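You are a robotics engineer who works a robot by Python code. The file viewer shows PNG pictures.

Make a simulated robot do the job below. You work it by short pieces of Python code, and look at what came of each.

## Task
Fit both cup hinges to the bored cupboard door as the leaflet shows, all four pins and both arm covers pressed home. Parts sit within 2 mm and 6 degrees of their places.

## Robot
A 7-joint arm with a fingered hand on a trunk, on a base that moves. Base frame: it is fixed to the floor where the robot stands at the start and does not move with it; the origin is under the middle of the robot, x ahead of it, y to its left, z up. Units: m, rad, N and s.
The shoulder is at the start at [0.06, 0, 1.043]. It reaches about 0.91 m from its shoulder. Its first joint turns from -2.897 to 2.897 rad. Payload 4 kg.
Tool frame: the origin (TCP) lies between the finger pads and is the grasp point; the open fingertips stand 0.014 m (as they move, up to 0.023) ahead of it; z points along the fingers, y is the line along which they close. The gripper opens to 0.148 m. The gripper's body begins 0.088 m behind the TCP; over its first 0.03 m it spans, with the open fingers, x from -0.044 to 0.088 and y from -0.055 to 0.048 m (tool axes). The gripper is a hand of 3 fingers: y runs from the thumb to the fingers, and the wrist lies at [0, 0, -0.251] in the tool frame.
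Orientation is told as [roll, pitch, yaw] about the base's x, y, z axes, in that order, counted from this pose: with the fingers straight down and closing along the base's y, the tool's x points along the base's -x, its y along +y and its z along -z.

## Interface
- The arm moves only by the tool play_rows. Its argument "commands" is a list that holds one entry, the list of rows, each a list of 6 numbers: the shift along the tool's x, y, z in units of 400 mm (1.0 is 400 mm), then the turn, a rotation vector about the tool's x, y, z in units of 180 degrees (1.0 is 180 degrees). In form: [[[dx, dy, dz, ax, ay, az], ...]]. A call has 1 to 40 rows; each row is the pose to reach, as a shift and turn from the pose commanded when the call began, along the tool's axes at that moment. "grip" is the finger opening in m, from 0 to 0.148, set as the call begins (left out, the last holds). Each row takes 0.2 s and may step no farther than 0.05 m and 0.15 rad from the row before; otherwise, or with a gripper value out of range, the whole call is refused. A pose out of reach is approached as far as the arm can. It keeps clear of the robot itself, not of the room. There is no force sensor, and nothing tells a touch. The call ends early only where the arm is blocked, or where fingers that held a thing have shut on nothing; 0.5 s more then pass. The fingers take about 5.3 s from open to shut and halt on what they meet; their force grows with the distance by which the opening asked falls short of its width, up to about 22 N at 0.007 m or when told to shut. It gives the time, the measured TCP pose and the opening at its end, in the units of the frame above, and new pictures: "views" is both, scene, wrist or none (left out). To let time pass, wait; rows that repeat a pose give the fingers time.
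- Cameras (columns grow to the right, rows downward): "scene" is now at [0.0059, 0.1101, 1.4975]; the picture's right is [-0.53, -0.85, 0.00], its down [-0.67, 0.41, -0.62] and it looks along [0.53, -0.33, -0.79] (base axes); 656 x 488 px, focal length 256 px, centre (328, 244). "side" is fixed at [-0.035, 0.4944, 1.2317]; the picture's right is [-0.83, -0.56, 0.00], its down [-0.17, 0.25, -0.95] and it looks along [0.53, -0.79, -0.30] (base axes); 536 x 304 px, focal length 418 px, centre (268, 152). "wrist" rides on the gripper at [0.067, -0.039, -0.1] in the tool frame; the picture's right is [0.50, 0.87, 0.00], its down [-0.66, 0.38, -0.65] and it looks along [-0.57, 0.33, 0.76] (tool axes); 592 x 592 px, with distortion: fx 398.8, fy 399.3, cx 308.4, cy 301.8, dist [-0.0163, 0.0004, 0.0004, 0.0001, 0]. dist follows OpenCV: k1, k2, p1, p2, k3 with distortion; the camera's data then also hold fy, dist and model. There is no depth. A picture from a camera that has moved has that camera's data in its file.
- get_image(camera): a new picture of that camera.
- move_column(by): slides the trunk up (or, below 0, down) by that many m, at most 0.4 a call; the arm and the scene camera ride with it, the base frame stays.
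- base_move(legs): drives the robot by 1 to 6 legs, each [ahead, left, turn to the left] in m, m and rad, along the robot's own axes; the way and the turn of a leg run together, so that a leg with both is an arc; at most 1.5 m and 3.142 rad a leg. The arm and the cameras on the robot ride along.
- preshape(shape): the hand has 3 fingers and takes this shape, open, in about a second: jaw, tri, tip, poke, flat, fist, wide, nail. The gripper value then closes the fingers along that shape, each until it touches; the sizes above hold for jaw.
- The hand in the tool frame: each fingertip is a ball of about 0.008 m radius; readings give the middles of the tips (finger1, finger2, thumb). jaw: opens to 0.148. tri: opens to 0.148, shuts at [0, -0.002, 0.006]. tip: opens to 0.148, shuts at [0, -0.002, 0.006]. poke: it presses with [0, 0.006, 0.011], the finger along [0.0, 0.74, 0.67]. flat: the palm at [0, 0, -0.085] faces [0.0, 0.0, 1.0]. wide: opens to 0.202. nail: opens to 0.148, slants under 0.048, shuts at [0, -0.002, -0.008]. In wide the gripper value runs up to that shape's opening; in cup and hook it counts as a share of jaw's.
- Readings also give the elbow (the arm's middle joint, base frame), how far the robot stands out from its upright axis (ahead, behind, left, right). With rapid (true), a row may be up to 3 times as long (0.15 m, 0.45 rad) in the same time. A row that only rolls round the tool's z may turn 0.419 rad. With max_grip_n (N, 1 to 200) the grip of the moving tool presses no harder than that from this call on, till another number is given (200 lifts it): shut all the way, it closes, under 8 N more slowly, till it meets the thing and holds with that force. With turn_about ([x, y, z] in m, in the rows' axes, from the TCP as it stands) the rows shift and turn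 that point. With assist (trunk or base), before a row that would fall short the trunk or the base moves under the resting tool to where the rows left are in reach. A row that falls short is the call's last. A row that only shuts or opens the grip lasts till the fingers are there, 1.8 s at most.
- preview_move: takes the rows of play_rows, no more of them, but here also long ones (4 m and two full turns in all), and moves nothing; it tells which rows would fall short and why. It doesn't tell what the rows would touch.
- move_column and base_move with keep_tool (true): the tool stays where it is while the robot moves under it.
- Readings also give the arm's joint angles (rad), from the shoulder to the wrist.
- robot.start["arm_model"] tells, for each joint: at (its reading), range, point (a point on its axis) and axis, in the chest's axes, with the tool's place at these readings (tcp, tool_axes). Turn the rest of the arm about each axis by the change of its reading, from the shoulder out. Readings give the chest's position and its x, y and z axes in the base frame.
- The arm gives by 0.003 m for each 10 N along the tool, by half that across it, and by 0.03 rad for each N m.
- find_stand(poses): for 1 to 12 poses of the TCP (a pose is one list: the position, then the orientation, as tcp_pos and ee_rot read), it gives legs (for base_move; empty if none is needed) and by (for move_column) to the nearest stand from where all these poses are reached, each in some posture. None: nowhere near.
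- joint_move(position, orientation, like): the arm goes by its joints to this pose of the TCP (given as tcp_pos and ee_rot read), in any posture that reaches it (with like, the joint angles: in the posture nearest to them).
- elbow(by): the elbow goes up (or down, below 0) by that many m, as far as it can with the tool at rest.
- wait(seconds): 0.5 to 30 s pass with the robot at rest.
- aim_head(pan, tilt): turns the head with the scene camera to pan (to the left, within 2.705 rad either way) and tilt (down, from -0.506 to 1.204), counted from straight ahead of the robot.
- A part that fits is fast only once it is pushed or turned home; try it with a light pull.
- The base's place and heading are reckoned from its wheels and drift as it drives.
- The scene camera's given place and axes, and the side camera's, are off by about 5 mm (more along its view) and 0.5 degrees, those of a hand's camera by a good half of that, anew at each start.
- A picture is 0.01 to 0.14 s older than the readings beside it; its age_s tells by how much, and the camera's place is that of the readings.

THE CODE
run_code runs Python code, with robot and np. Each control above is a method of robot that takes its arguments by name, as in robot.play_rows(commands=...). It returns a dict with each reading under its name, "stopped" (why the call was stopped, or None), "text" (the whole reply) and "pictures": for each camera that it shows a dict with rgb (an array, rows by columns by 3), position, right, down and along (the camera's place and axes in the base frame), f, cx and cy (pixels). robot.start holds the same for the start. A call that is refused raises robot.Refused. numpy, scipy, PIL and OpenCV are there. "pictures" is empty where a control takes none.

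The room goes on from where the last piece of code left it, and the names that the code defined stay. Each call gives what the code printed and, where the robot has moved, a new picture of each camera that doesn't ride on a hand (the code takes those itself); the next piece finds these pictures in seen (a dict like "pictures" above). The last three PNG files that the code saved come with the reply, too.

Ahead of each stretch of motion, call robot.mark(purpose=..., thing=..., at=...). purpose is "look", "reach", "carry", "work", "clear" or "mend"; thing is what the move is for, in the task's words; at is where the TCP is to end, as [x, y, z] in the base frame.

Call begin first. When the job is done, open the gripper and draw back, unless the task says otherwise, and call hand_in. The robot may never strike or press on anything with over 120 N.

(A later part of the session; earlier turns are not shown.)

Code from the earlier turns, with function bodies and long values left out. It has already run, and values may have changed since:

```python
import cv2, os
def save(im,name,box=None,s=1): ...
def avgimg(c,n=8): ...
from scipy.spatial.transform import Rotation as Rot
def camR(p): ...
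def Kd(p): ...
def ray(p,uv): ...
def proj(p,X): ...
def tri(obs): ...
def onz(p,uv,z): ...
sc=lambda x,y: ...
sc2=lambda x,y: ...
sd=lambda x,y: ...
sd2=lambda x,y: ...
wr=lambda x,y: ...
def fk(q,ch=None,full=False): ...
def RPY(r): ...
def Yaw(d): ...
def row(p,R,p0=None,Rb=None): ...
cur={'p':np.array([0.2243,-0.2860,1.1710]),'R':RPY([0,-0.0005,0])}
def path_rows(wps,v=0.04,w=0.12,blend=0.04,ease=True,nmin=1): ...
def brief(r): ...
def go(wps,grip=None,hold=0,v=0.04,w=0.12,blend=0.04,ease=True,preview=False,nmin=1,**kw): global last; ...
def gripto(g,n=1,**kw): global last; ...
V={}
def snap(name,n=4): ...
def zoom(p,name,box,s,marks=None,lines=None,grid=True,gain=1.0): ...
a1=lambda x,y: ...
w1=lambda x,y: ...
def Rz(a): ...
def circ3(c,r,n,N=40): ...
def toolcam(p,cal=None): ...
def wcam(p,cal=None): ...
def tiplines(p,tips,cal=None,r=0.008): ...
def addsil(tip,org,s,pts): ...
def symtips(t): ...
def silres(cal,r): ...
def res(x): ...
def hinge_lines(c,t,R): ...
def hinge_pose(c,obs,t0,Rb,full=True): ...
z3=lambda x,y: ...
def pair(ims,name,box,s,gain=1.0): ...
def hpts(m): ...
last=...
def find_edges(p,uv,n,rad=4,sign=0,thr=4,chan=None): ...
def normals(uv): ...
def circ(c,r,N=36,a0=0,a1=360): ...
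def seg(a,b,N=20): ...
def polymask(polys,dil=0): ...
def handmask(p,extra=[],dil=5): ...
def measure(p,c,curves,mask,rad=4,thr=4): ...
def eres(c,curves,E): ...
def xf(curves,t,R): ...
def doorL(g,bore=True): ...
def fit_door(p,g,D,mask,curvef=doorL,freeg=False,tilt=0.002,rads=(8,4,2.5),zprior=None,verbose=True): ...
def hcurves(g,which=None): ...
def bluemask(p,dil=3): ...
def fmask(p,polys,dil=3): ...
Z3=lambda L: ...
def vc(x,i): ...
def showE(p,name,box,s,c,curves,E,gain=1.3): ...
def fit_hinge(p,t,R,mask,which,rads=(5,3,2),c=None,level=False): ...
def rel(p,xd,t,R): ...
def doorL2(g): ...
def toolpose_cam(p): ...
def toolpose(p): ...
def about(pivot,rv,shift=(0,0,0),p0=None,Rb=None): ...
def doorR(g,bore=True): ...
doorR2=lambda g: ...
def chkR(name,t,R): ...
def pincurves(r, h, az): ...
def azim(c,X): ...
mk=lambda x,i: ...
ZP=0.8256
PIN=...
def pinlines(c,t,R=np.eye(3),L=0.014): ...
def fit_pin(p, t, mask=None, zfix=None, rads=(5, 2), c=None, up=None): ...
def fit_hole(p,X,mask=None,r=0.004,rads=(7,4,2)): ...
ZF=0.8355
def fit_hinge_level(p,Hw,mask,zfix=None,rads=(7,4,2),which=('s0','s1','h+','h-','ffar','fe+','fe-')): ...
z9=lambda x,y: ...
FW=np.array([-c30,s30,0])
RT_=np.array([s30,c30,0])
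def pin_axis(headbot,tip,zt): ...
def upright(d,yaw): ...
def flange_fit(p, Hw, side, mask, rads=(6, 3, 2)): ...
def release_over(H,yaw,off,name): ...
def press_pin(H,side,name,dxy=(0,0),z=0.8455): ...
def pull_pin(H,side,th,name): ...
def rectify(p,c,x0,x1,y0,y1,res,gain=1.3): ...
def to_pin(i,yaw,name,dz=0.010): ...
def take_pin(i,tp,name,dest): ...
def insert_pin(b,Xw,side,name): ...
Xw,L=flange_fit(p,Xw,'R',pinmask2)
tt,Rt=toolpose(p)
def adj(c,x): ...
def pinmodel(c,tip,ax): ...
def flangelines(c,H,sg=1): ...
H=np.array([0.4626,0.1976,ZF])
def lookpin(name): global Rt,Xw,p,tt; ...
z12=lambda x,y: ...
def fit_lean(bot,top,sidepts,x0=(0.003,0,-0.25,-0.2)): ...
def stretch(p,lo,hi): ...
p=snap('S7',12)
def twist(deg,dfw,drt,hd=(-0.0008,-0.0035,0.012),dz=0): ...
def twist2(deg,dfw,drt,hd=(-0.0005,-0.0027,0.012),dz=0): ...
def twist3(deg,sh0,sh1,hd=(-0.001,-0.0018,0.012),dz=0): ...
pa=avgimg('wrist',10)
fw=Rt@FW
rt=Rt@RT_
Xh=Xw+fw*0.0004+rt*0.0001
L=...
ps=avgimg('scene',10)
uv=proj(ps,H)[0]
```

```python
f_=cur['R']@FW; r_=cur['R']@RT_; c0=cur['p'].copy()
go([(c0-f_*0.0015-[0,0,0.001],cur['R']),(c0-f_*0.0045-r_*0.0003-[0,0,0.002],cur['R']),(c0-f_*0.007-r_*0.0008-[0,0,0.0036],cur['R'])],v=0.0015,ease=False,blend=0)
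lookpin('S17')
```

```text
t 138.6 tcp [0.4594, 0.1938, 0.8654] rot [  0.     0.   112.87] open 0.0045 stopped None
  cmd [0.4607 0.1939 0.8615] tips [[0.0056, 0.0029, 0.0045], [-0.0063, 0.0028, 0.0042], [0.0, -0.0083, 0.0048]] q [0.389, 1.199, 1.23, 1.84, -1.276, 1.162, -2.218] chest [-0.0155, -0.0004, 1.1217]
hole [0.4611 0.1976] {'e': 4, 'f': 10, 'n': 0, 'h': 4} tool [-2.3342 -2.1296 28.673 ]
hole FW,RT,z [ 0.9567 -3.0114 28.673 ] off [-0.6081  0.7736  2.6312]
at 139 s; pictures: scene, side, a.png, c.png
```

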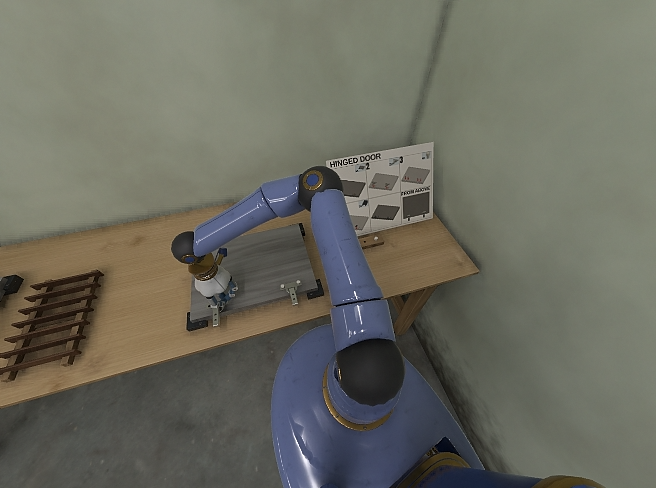

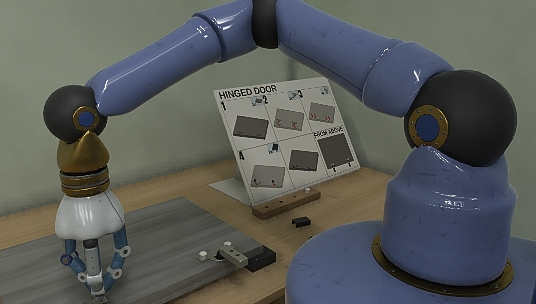

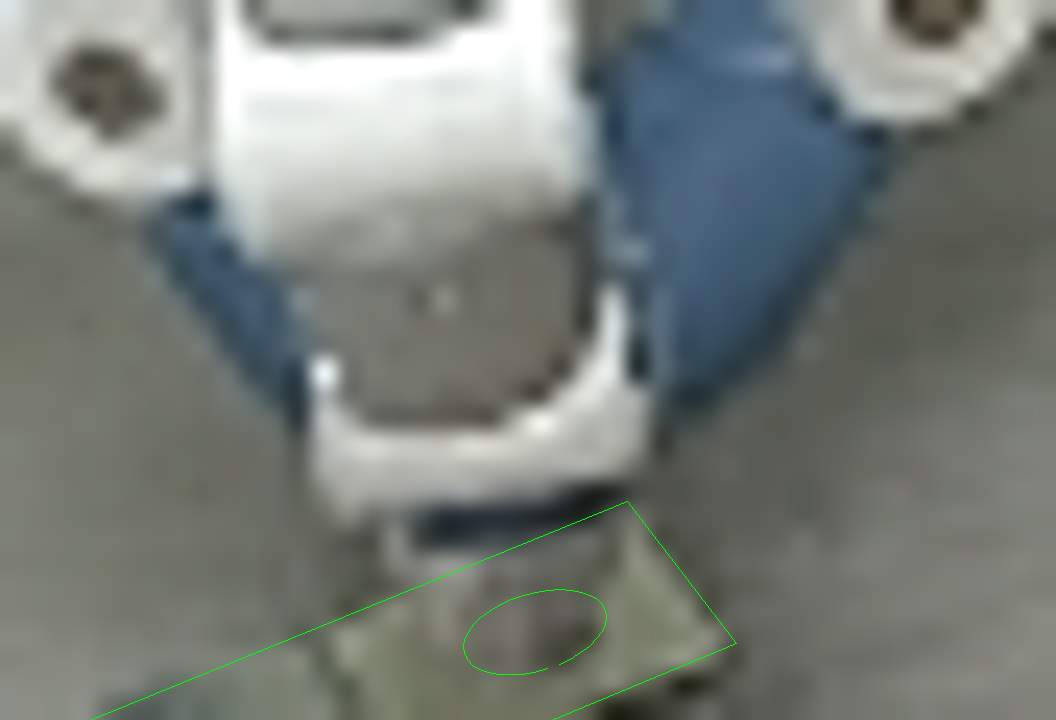

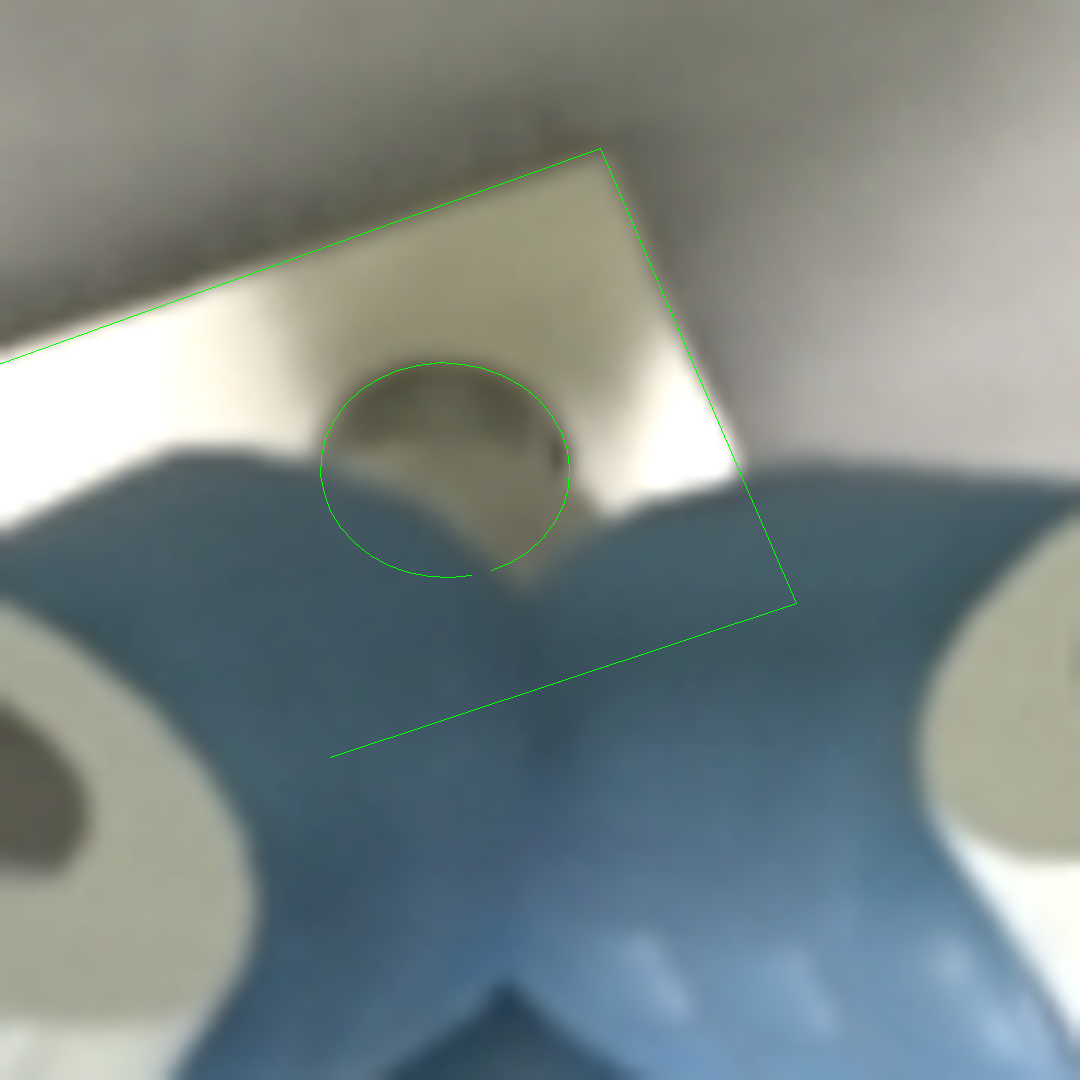

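```python
c0=cur['p'].copy()
go([(c0-f_*0.0038+r_*0.0015-[0,0,0.0003],cur['R'])],v=0.0015,ease=False,blend=0)
lookpin('S18')
```

```text
t 139.7 tcp [0.4632, 0.1913, 0.8647] rot [ -0.23   0.   112.87] open 0.0046 stopped None
  cmd [0.4628 0.1904 0.8612] tips [[0.0056, 0.0029, 0.0045], [-0.0067, 0.0026, 0.0031], [0.0, -0.0082, 0.0045]] q [0.398, 1.199, 1.227, 1.84, -1.278, 1.159, -2.227] chest [-0.0158, -0.0003, 1.1217]
hole [0.4618 0.1971] {'e': 2, 'f': 6, 'n': 0, 'h': 0} tool [-5.9964 -1.7047 27.7471]
hole FW,RT,z [ 4.3407 -4.4745 27.7471] off [-0.3253  0.5463  2.0028]
at 140 s; pictures: scene, side, a.png, c.png
```

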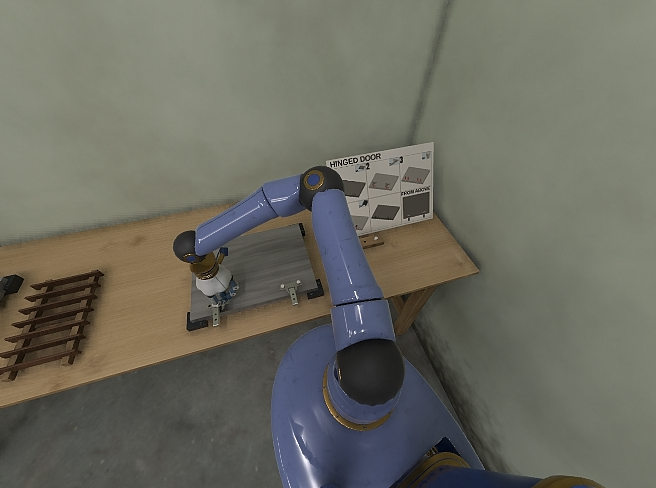

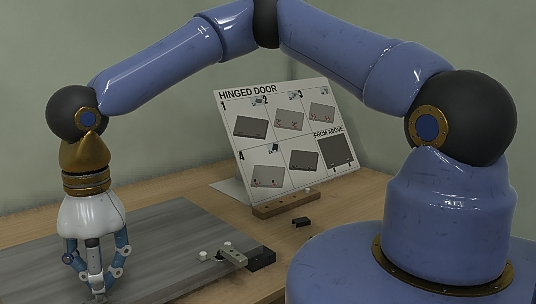

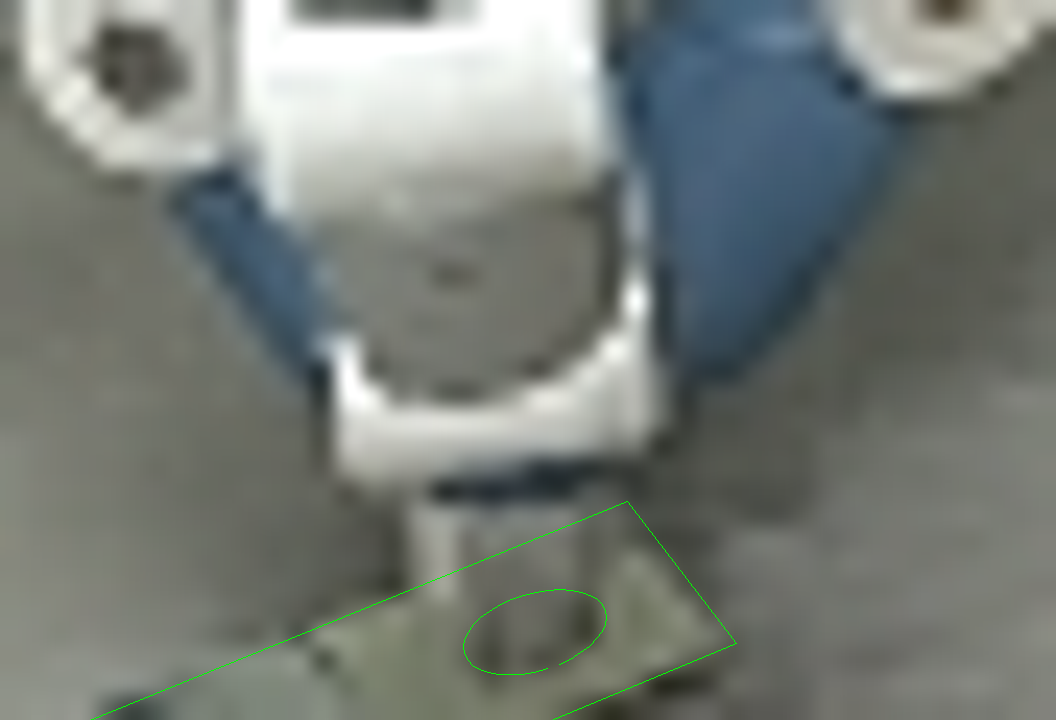

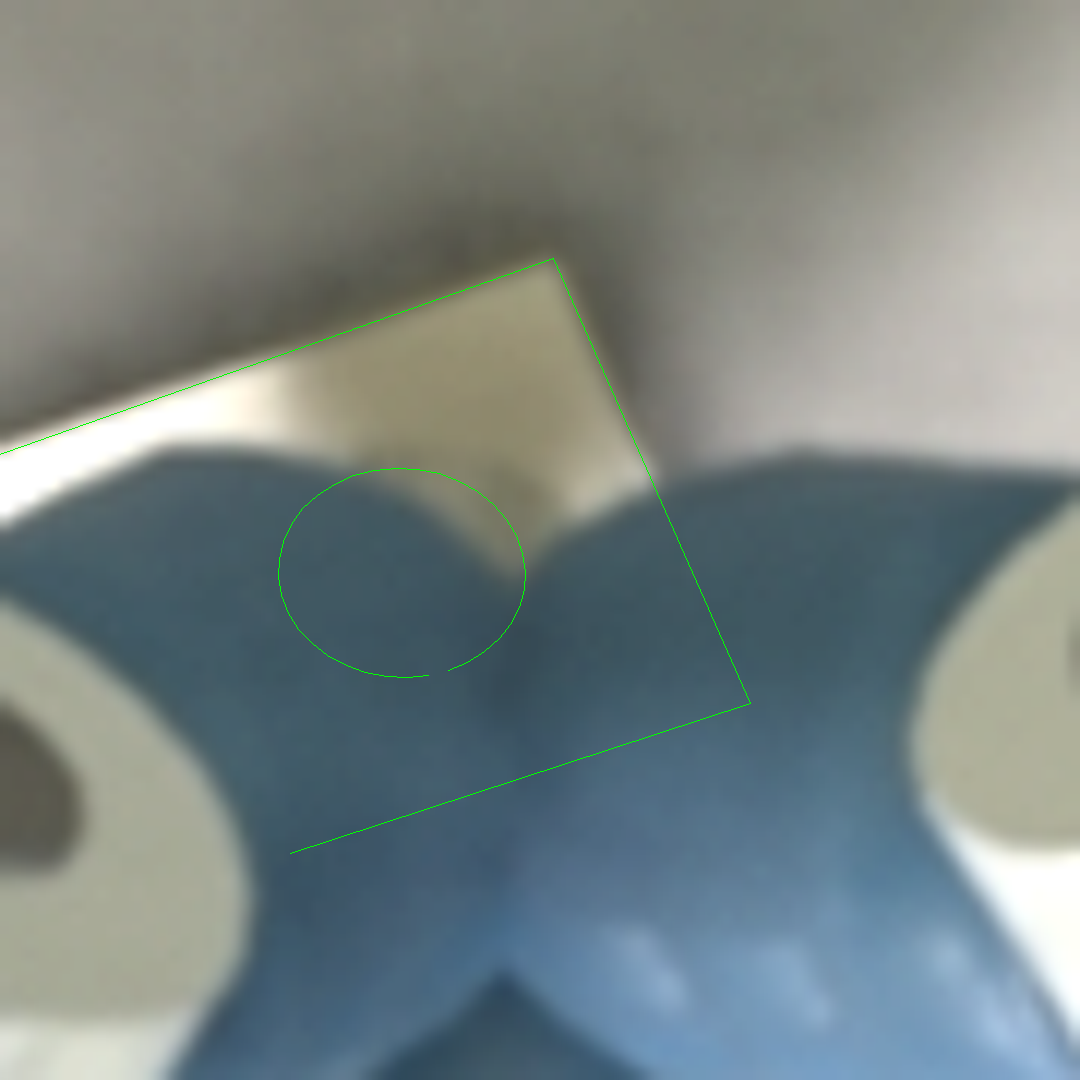

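```python
robot.mark(purpose="reach",thing="head of the pin, to press it",at=[0.461,0.1974,0.8695])
go([(np.r_[cur['p'][:2],0.8675],cur['R']),(np.array([0.4610,0.1972,0.8695]),Yaw(143))],v=0.006,ease=False,blend=0.002)
lookpin('S19')
```

```text
t 140.8 tcp [0.463, 0.1936, 0.8671] rot [  0.23   0.23 131.72] open 0.0 stopped stopped in row 5: the held thing left the tool; the commanded pose is now the measured one
  cmd [0.461  0.1972 0.8695] tips [[0.0065, 0.004, 0.0061], [-0.0069, 0.0041, 0.0066], [-0.0005, -0.0083, 0.0055]] q [0.396, 1.225, 1.26, 1.831, -1.295, 1.201, -2.543] chest [-0.0148, -0.0001, 1.1234]
t: 140.8
tcp_pos: [0.463, 0.1936, 0.8671]
ee_rot: [0.004, 0.004, 2.299]
opening: 0.0
shape: jaw
fingertips: [[0.0065, 0.004, 0.0061], [-0.0069, 0.0041, 0.0066], [-0.0005, -0.0083, 0.0055]]
joint angles: [0.396, 1.225, 1.26, 1.831, -1.295, 1.201, -2.543]
elbow: [0.3535, -0.0931, 1.2278]
joints allow a turn about the tool's z of: [6.283, -0.349]
trunk travel left (down, up): [-0.559, 0.031]
robot x, y, heading: [-0.011, 0.0017, -0.0]
stands out: [0.581, 0.298, 0.302, 0.262]
chest position: [-0.0148, -0.0001, 1.1234]
chest axes: [[1.0, -0.001, -0.0002], [0.001, 1.0, -0.0001], [0.0002, 0.0001, 1.0]]
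head pan, tilt: [-0.553, 0.902]
stopped in row 5: the held thing left the tool; the commanded pose is now the measured one
hole [0.4608 0.1984] {'e': 3, 'f': 44, 'n': 0, 'h': 1} tool [-4.0114 -1.7288 31.072 ]
hole FW,RT,z [ 2.6096 -3.5029 31.072 ] off [ 1.172  -2.7431 -2.9082]
at 141 s; pictures: scene, side, a.png, c.png
```

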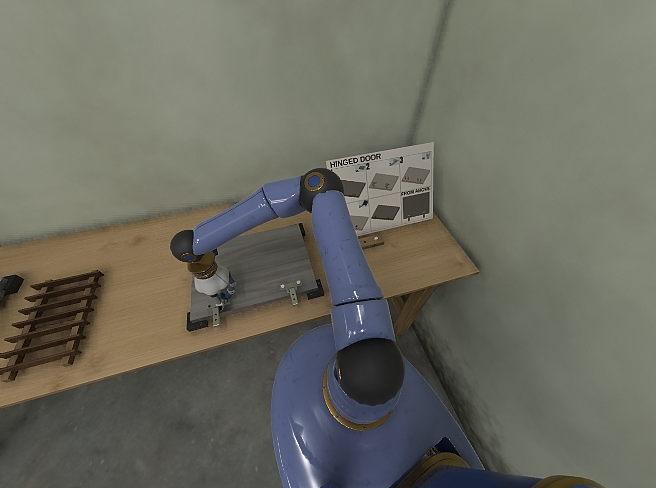

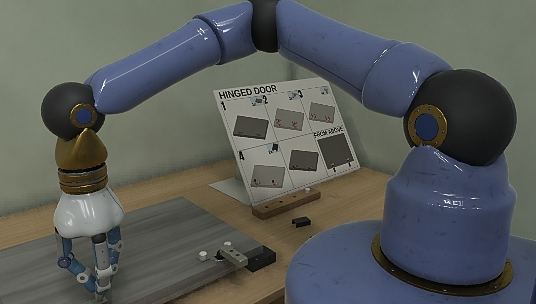

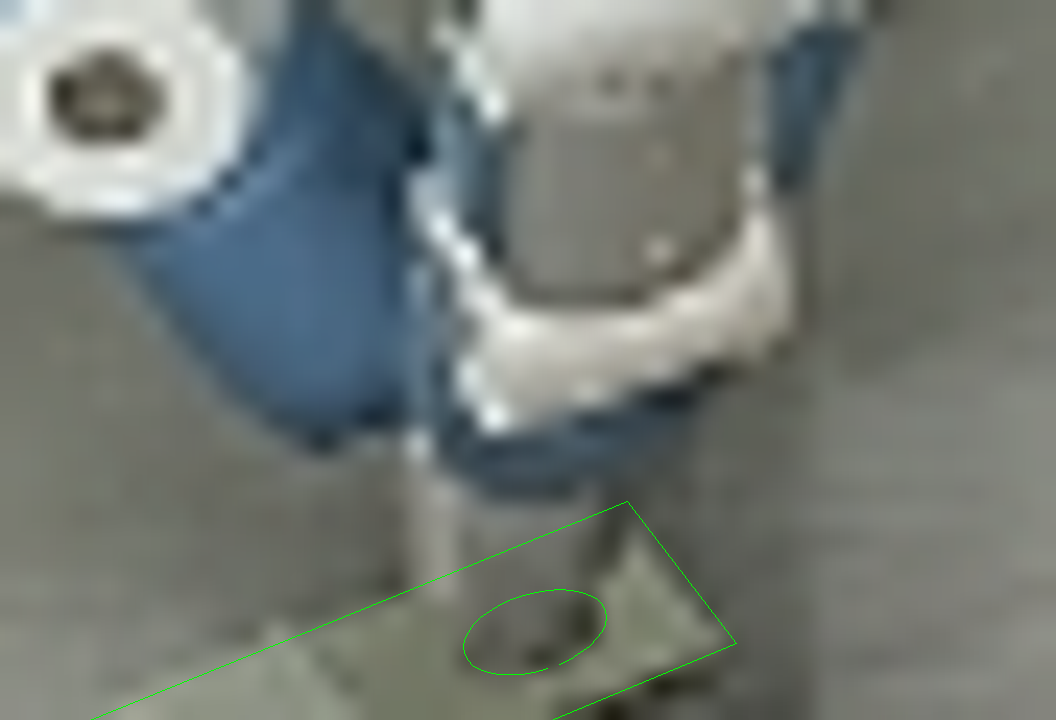

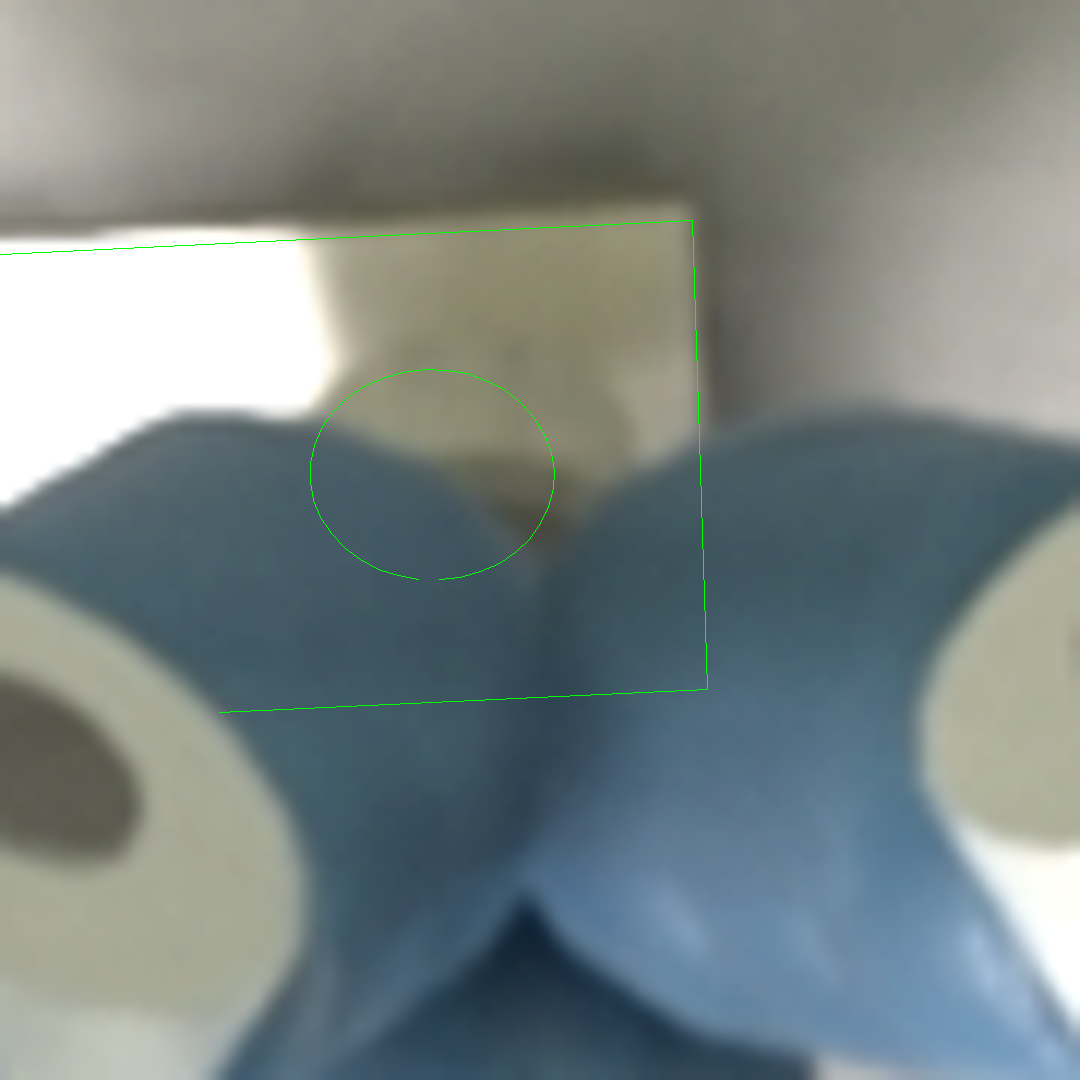

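```python
cur['p']=tt.copy(); cur['R']=Rt.copy(); print(cur, np.degrees(Rot.from_matrix(Rt@Yaw(131.72).T).as_rotvec()))
go([(np.r_[(tt+Rt@(FW*0.0018-RT_*0.003))[:2],0.8665],Yaw(143))],v=0.004,ease=False)
lookpin('S20')
```

```text
{'p': array([0.4622, 0.1945, 0.8666]), 'R': array([[ 0.6653, -0.7466, -0.0007],
       [-0.7466, -0.6653, -0.0051],
       [ 0.0034,  0.0039, -1.    ]])} [-0.2918  0.0383 -0.015 ]
t 141.8 tcp [0.4624, 0.1967, 0.8688] rot [ -0.17   0.17 143.01] open 0.0 stopped None
  cmd [0.4614 0.1979 0.8665] tips [[0.0065, 0.0044, 0.0068], [-0.0069, 0.0029, 0.0057], [-0.0005, -0.0083, 0.0055]] q [0.396, 1.232, 1.269, 1.833, -1.306, 1.204, -2.73] chest [-0.0149, -0.0, 1.1234]
hole [0.4617 0.1969] {'e': 3, 'f': 44, 'n': 0, 'h': 3} tool [-0.0672  0.6036 31.7241]
hole FW,RT,z [ 0.36    0.4891 31.7241] off [ 0.5797 -0.5704  0.7259]
at 142 s; pictures: scene, side, a.png, c.png
```

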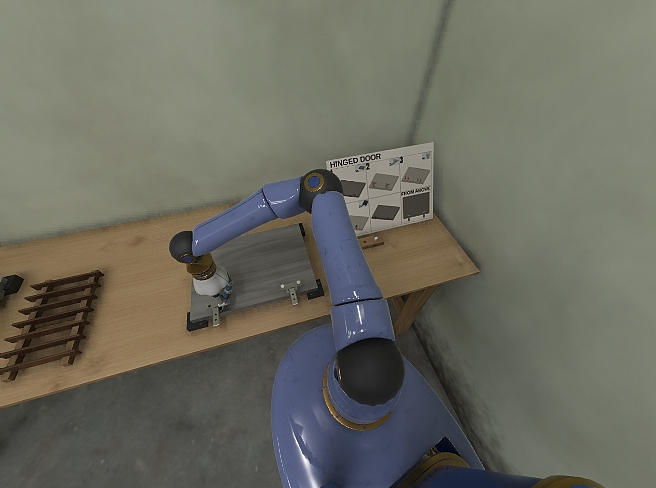

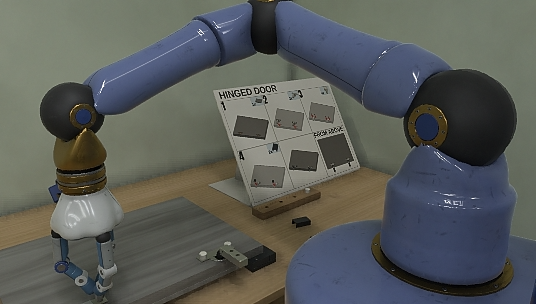

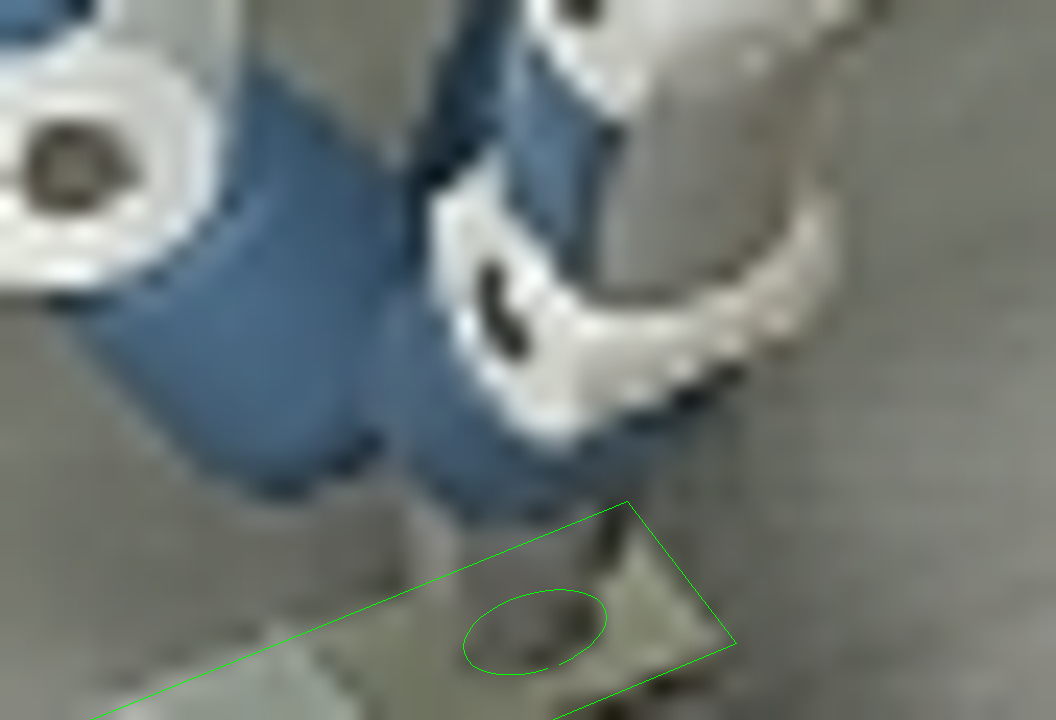

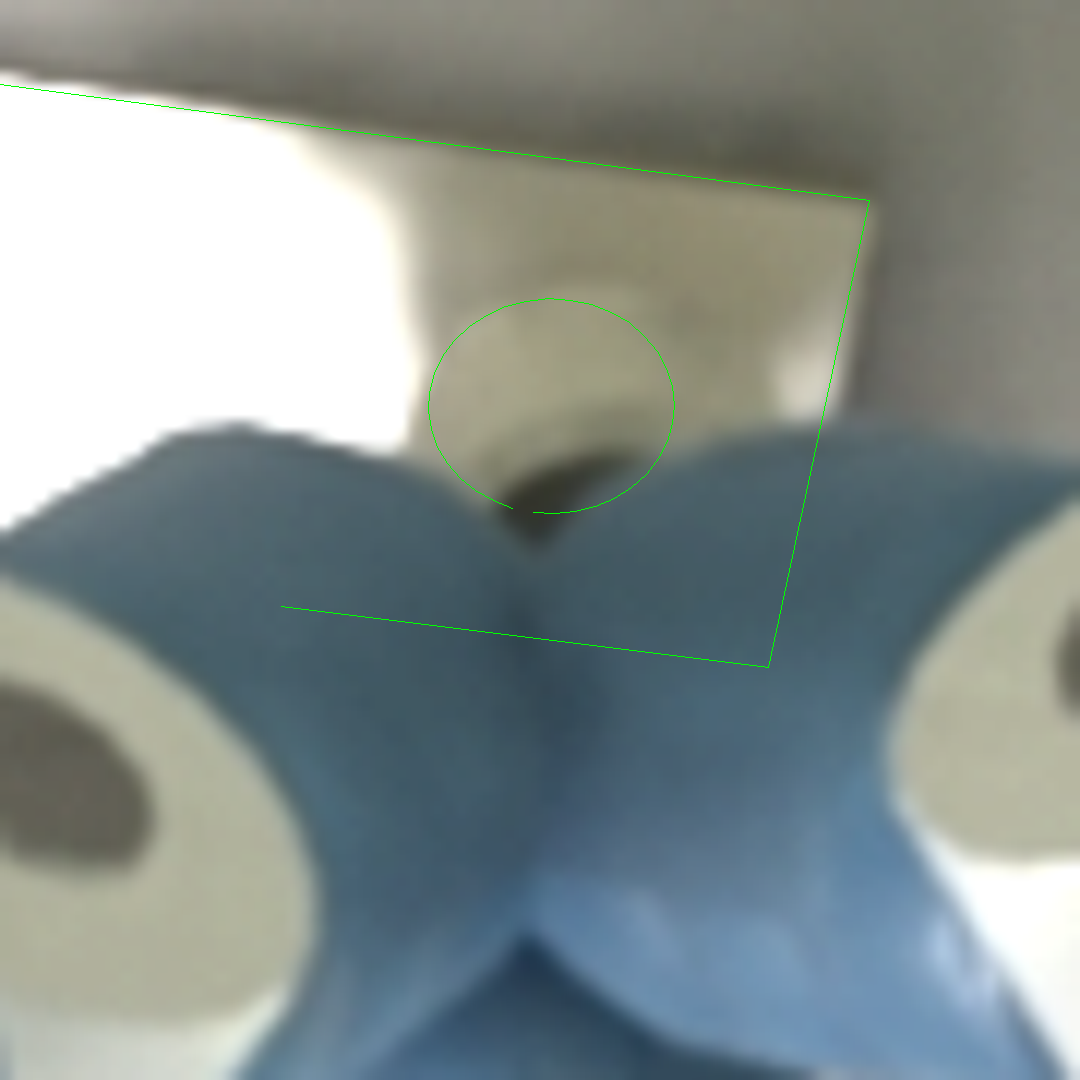

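```python
def after_press(H,side,name):
    p=snap(name+'b'); tt,Rt=toolpose(p)
    X,tp=fit_pin(p,Rt.T@(H+[0,0,0.008]-tt),fmask(p,[],1),rads=(7,4,2)); c=wcam(p)
    m=fmask(p,[cv2.convexHull(np.vstack(pinlines(c,X)).astype(np.float32))[:,0]],3)
    Xh,L=flange_fit(p,H,side,m)
    o,v=ray(c,proj(c,X)[0]); s_=((Xh-o)[:2]@v[:2])/(v[:2]@v[:2]); print('head top over flange mm',((o+v*s_)[2]-ZF)*1000)
    zoom(p,'b.png',(250,190,370,310),9,gain=1.5,lines=L+pinlines(c,Xh+[0,0,0.008])); return Rt.T@(Xh-tt)
robot.mark(purpose="work",thing="press the pin home",at=list(map(float,H+[0,0,0.022])))
go([(np.r_[(cur['p']-cur['R']@RT_*0.0007)[:2],0.8452],cur['R'])],v=0.005,ease=False,grip=0.0,max_grip_n=200)
p=snap('S21'); tt,Rt=toolpose(p); print('pressed: tcp over flange mm',(tt[2]-ZF)*1000,'short',(tt-cur['p'])*1000)
zoom(p,'a.png',(250,190,370,310),9,gain=1.5)
```

```text
t 143.2 tcp [0.4608, 0.1962, 0.8575] rot [ -0.17   0.29 142.9 ] open 0.0 stopped None
  cmd [0.4615 0.1986 0.8452] tips [[0.0028, 0.0037, 0.0025], [-0.0076, 0.0022, 0.0058], [-0.0001, -0.0061, 0.0046]] q [0.384, 1.246, 1.244, 1.827, -1.321, 1.187, -2.726] chest [-0.0167, -0.0007, 1.1226]
pressed: tcp over flange mm 20.407608591128223 short [ 0.2922 -0.9661 10.7076]
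at 143 s; pictures: scene, side, a.png
```

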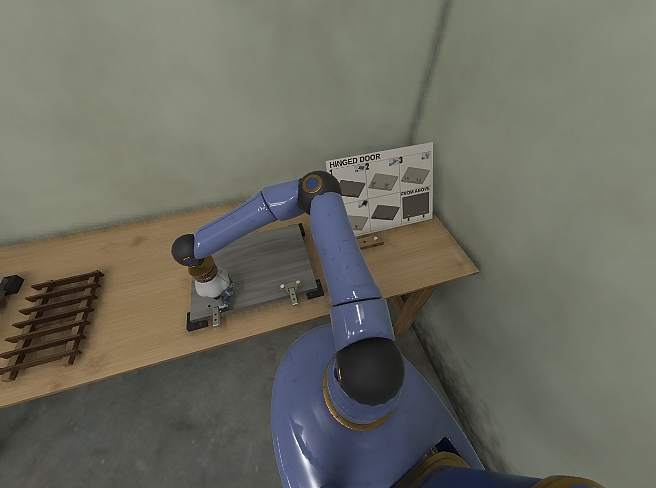

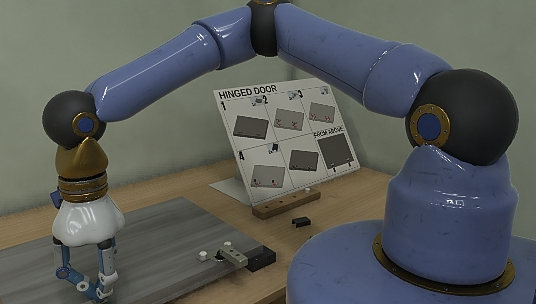

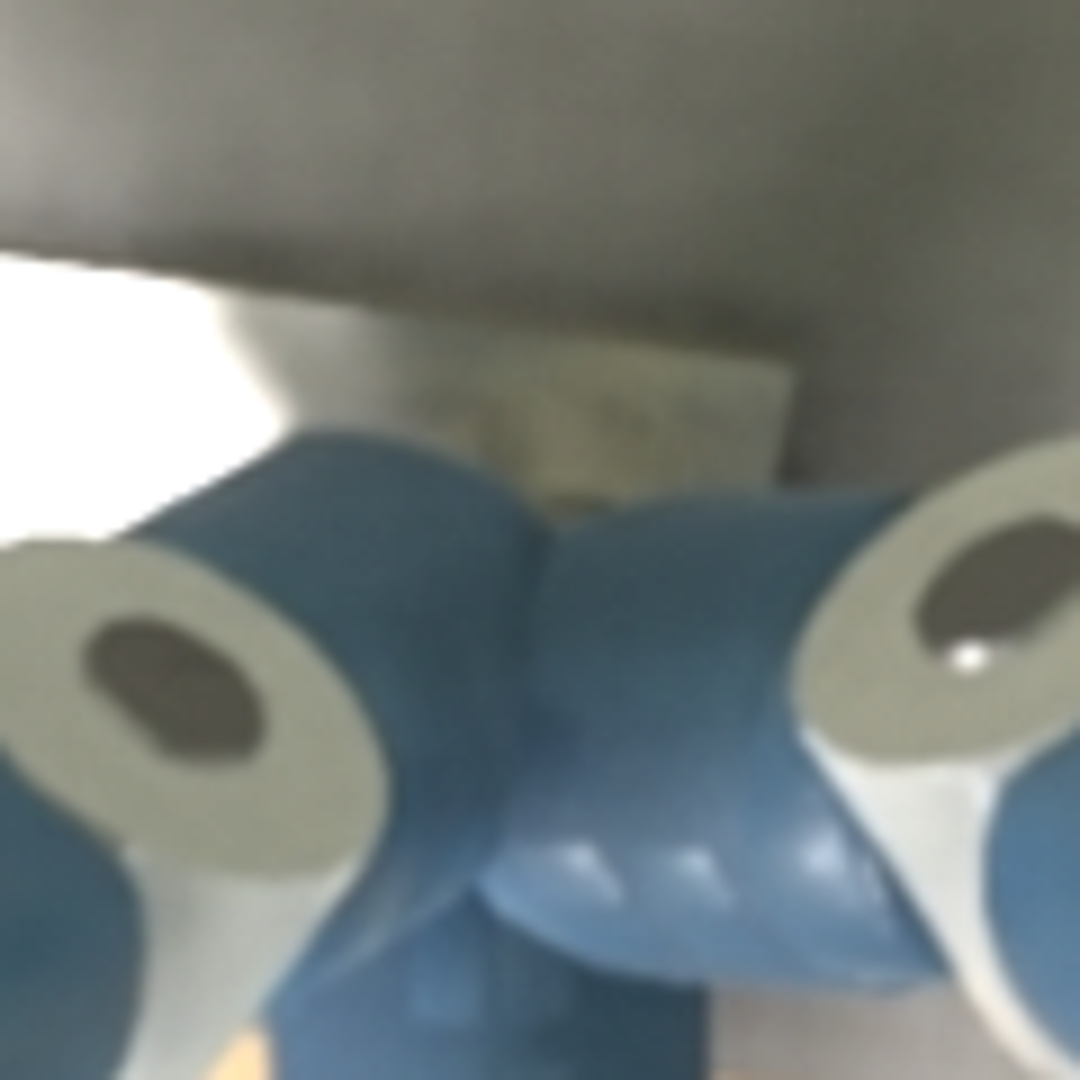

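```python
go([(np.r_[cur['p'][:2],0.862],cur['R'])],v=0.008,ease=False)
if last['stopped']:
    p=snap('tmp'); cur['p'],cur['R']=toolpose(p)
gripto(0.022,1)
th=after_press(H,'R','S21'); print(th*1000)
```

```text
t 144.3 tcp [0.4604, 0.1968, 0.863] rot [  0.06  -0.11 142.95] open 0.0 stopped None
  cmd [0.4615 0.1986 0.862 ] tips [[0.0028, 0.0029, 0.0052], [-0.0076, 0.0022, 0.0058], [-0.0004, -0.0073, 0.0061]] q [0.391, 1.244, 1.264, 1.827, -1.311, 1.206, -2.73] chest [-0.0136, -0.0, 1.1223]
t 145.7 tcp [0.4603, 0.1968, 0.8629] rot [  0.06  -0.11 142.95] open 0.0236 stopped None
  cmd [0.4615 0.1986 0.862 ] tips [[0.0168, 0.0091, 0.0056], [-0.0162, 0.0081, 0.0062], [0.0001, -0.0186, 0.0044]] q [0.391, 1.244, 1.264, 1.827, -1.312, 1.206, -2.73] chest [-0.0137, -0.0, 1.1224]
pin world [0.4722 0.195  0.8603] tool [10.4421 -4.4907  1.9584] mad 1.9 {'top': 18, 'bot': 12}
hole [0.4605 0.1971] {'e': 2, 'f': 38, 'n': 0, 'h': 0} tool [-0.0341  0.8692 26.7917]
head top over flange mm 6.967765291154171
[-0.0341  0.8692 26.7917]
at 146 s; pictures: scene, side, b.png
```

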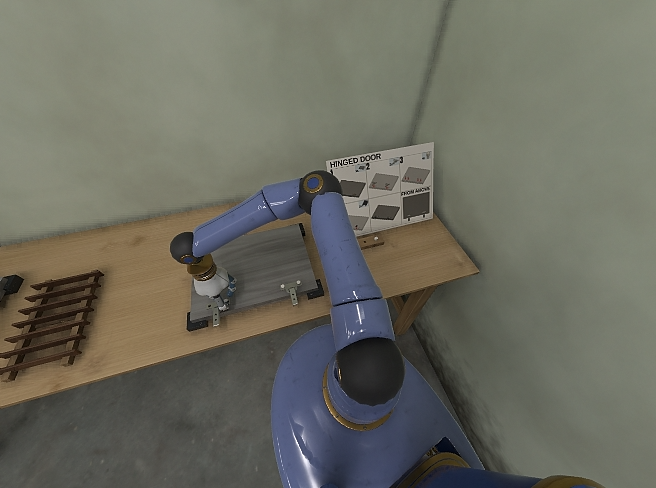

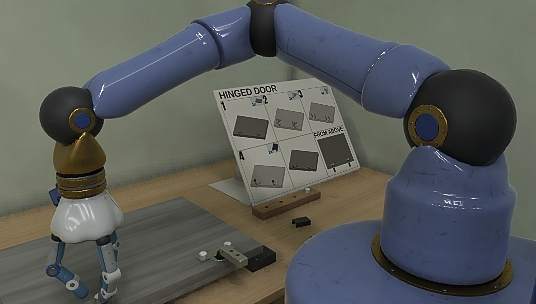

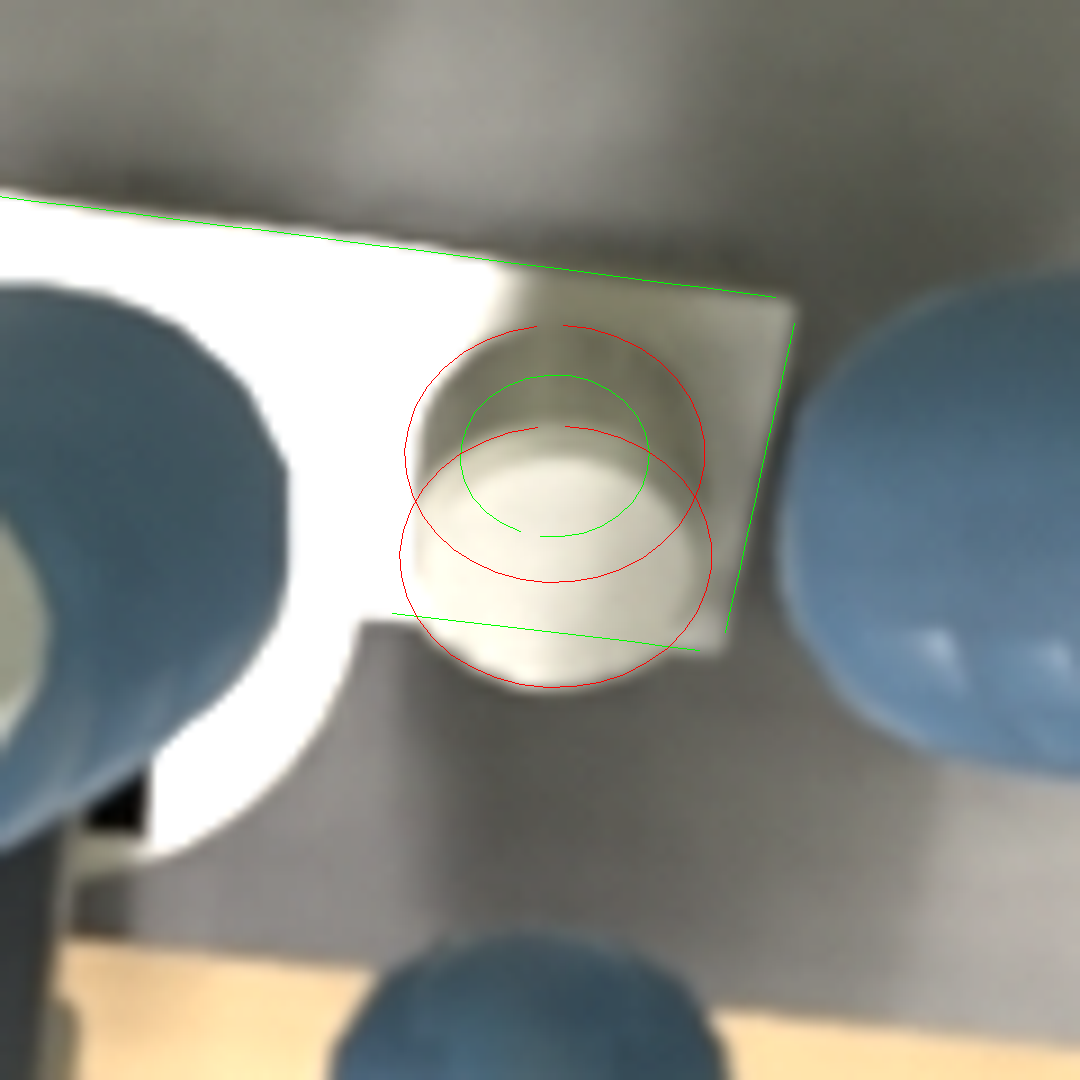

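```python
pull_pin(H,'R',th,'S22')
```

```text
t 146.5 tcp [0.4592, 0.1973, 0.8516] rot [ -0.06  -0.11 142.95] open 0.0235 stopped None
  cmd [0.4613 0.1983 0.85  ] tips [[0.0168, 0.0091, 0.0056], [-0.0162, 0.0081, 0.0062], [0.0001, -0.0186, 0.0044]] q [0.384, 1.258, 1.241, 1.831, -1.332, 1.185, -2.719] chest [-0.0138, -0.0001, 1.1225]
t 147.8 tcp [0.4595, 0.1976, 0.8517] rot [  0.06   0.   142.95] open 0.0109 stopped None
  cmd [0.4613 0.1983 0.85  ] tips [[0.0136, 0.008, 0.0065], [-0.0084, 0.0052, 0.0052], [0.0002, -0.0114, 0.0051]] q [0.382, 1.257, 1.241, 1.829, -1.332, 1.185, -2.719] chest [-0.0138, -0.0001, 1.1224]
t 148.9 tcp [0.4606, 0.1965, 0.8567] rot [  0.06  -0.11 142.95] open 0.0092 stopped None
  cmd [0.4613 0.1983 0.8545] tips [[0.0097, 0.0061, 0.0036], [-0.0073, 0.0032, 0.0053], [-0.0001, -0.0088, 0.0038]] q [0.386, 1.25, 1.248, 1.829, -1.321, 1.192, -2.726] chest [-0.0138, -0.0001, 1.1225]
rose mm [ 0.0629 -0.4968  4.6255]
at 149 s; pictures: scene, side, a.png
```

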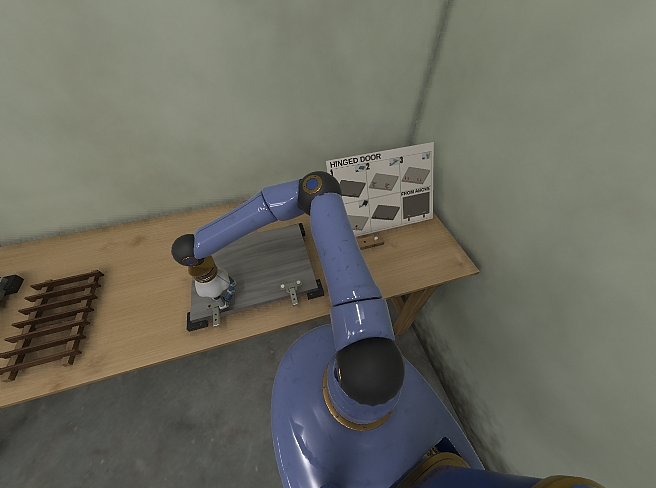

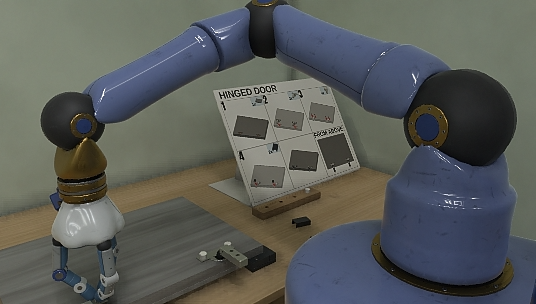

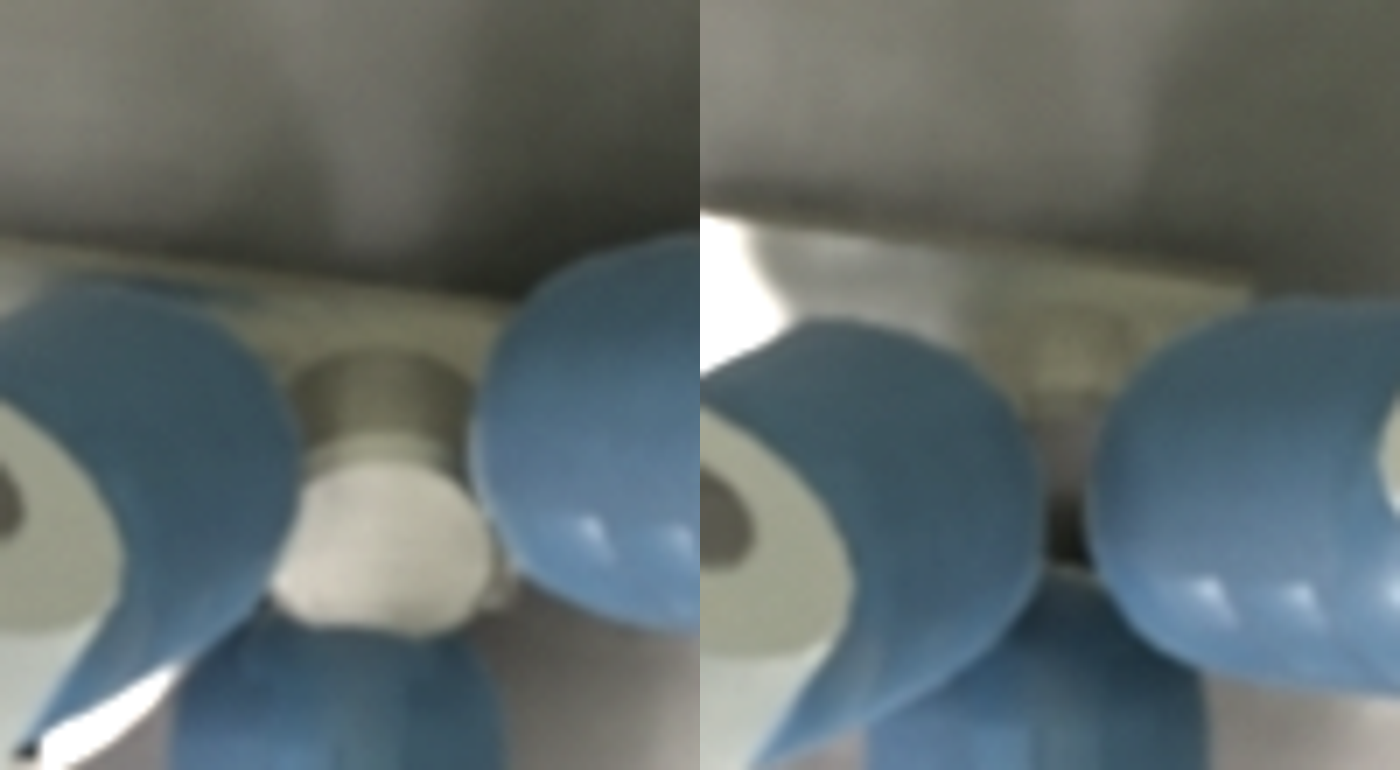

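```python
robot.mark(purpose="reach",thing="fourth pin in the rack",at=list(map(float,PIN[3]+[0,0,0.0065])))
go([(np.r_[cur['p'][:2],0.895],Yaw(135)),(PIN[3]+[-0.003,0.03,0.066],Yaw(0)),(PIN[3]+[0.0003,-0.0005,0.04],Yaw(0))],v=0.04,w=0.14,blend=0.025,grip=0.024,max_grip_n=8)
p=snap('T0'); tt,Rt=toolpose(p)
pa=avgimg('wrist',8); V['T0a']=pa
X,tp=fit_pin(p,Rt.T@(PIN[3]-tt),fmask(p,[],1),zfix=ZP,rads=(7,4,2)); zoom(pa,'a.png',(0,0,592,592),1.8,lines=pinlines(wcam(p),X)); print('off',(tt-cur['p'])*1000)
```

```text
t 153.4 tcp [0.4302, -0.3729, 0.8655] rot [ 0.11  0.   -0.11] open 0.024 stopped None
  cmd [ 0.4294 -0.3704  0.8656] tips [[0.0172, 0.0106, 0.006], [-0.0165, 0.0108, 0.0059], [0.0002, -0.0203, 0.0061]] q [1.354, 1.133, 0.984, 1.482, -1.016, 1.093, -1.716] chest [-0.0158, -0.0002, 1.1241]
pin world [ 0.4287 -0.3704  0.8255] tool [ 1.276   2.1636 38.5613] mad 0.63 {'top': 18, 'bot': 14}
off [ 0.5791 -2.2818 -1.519 ]
at 153 s; pictures: scene, side, a.png
```

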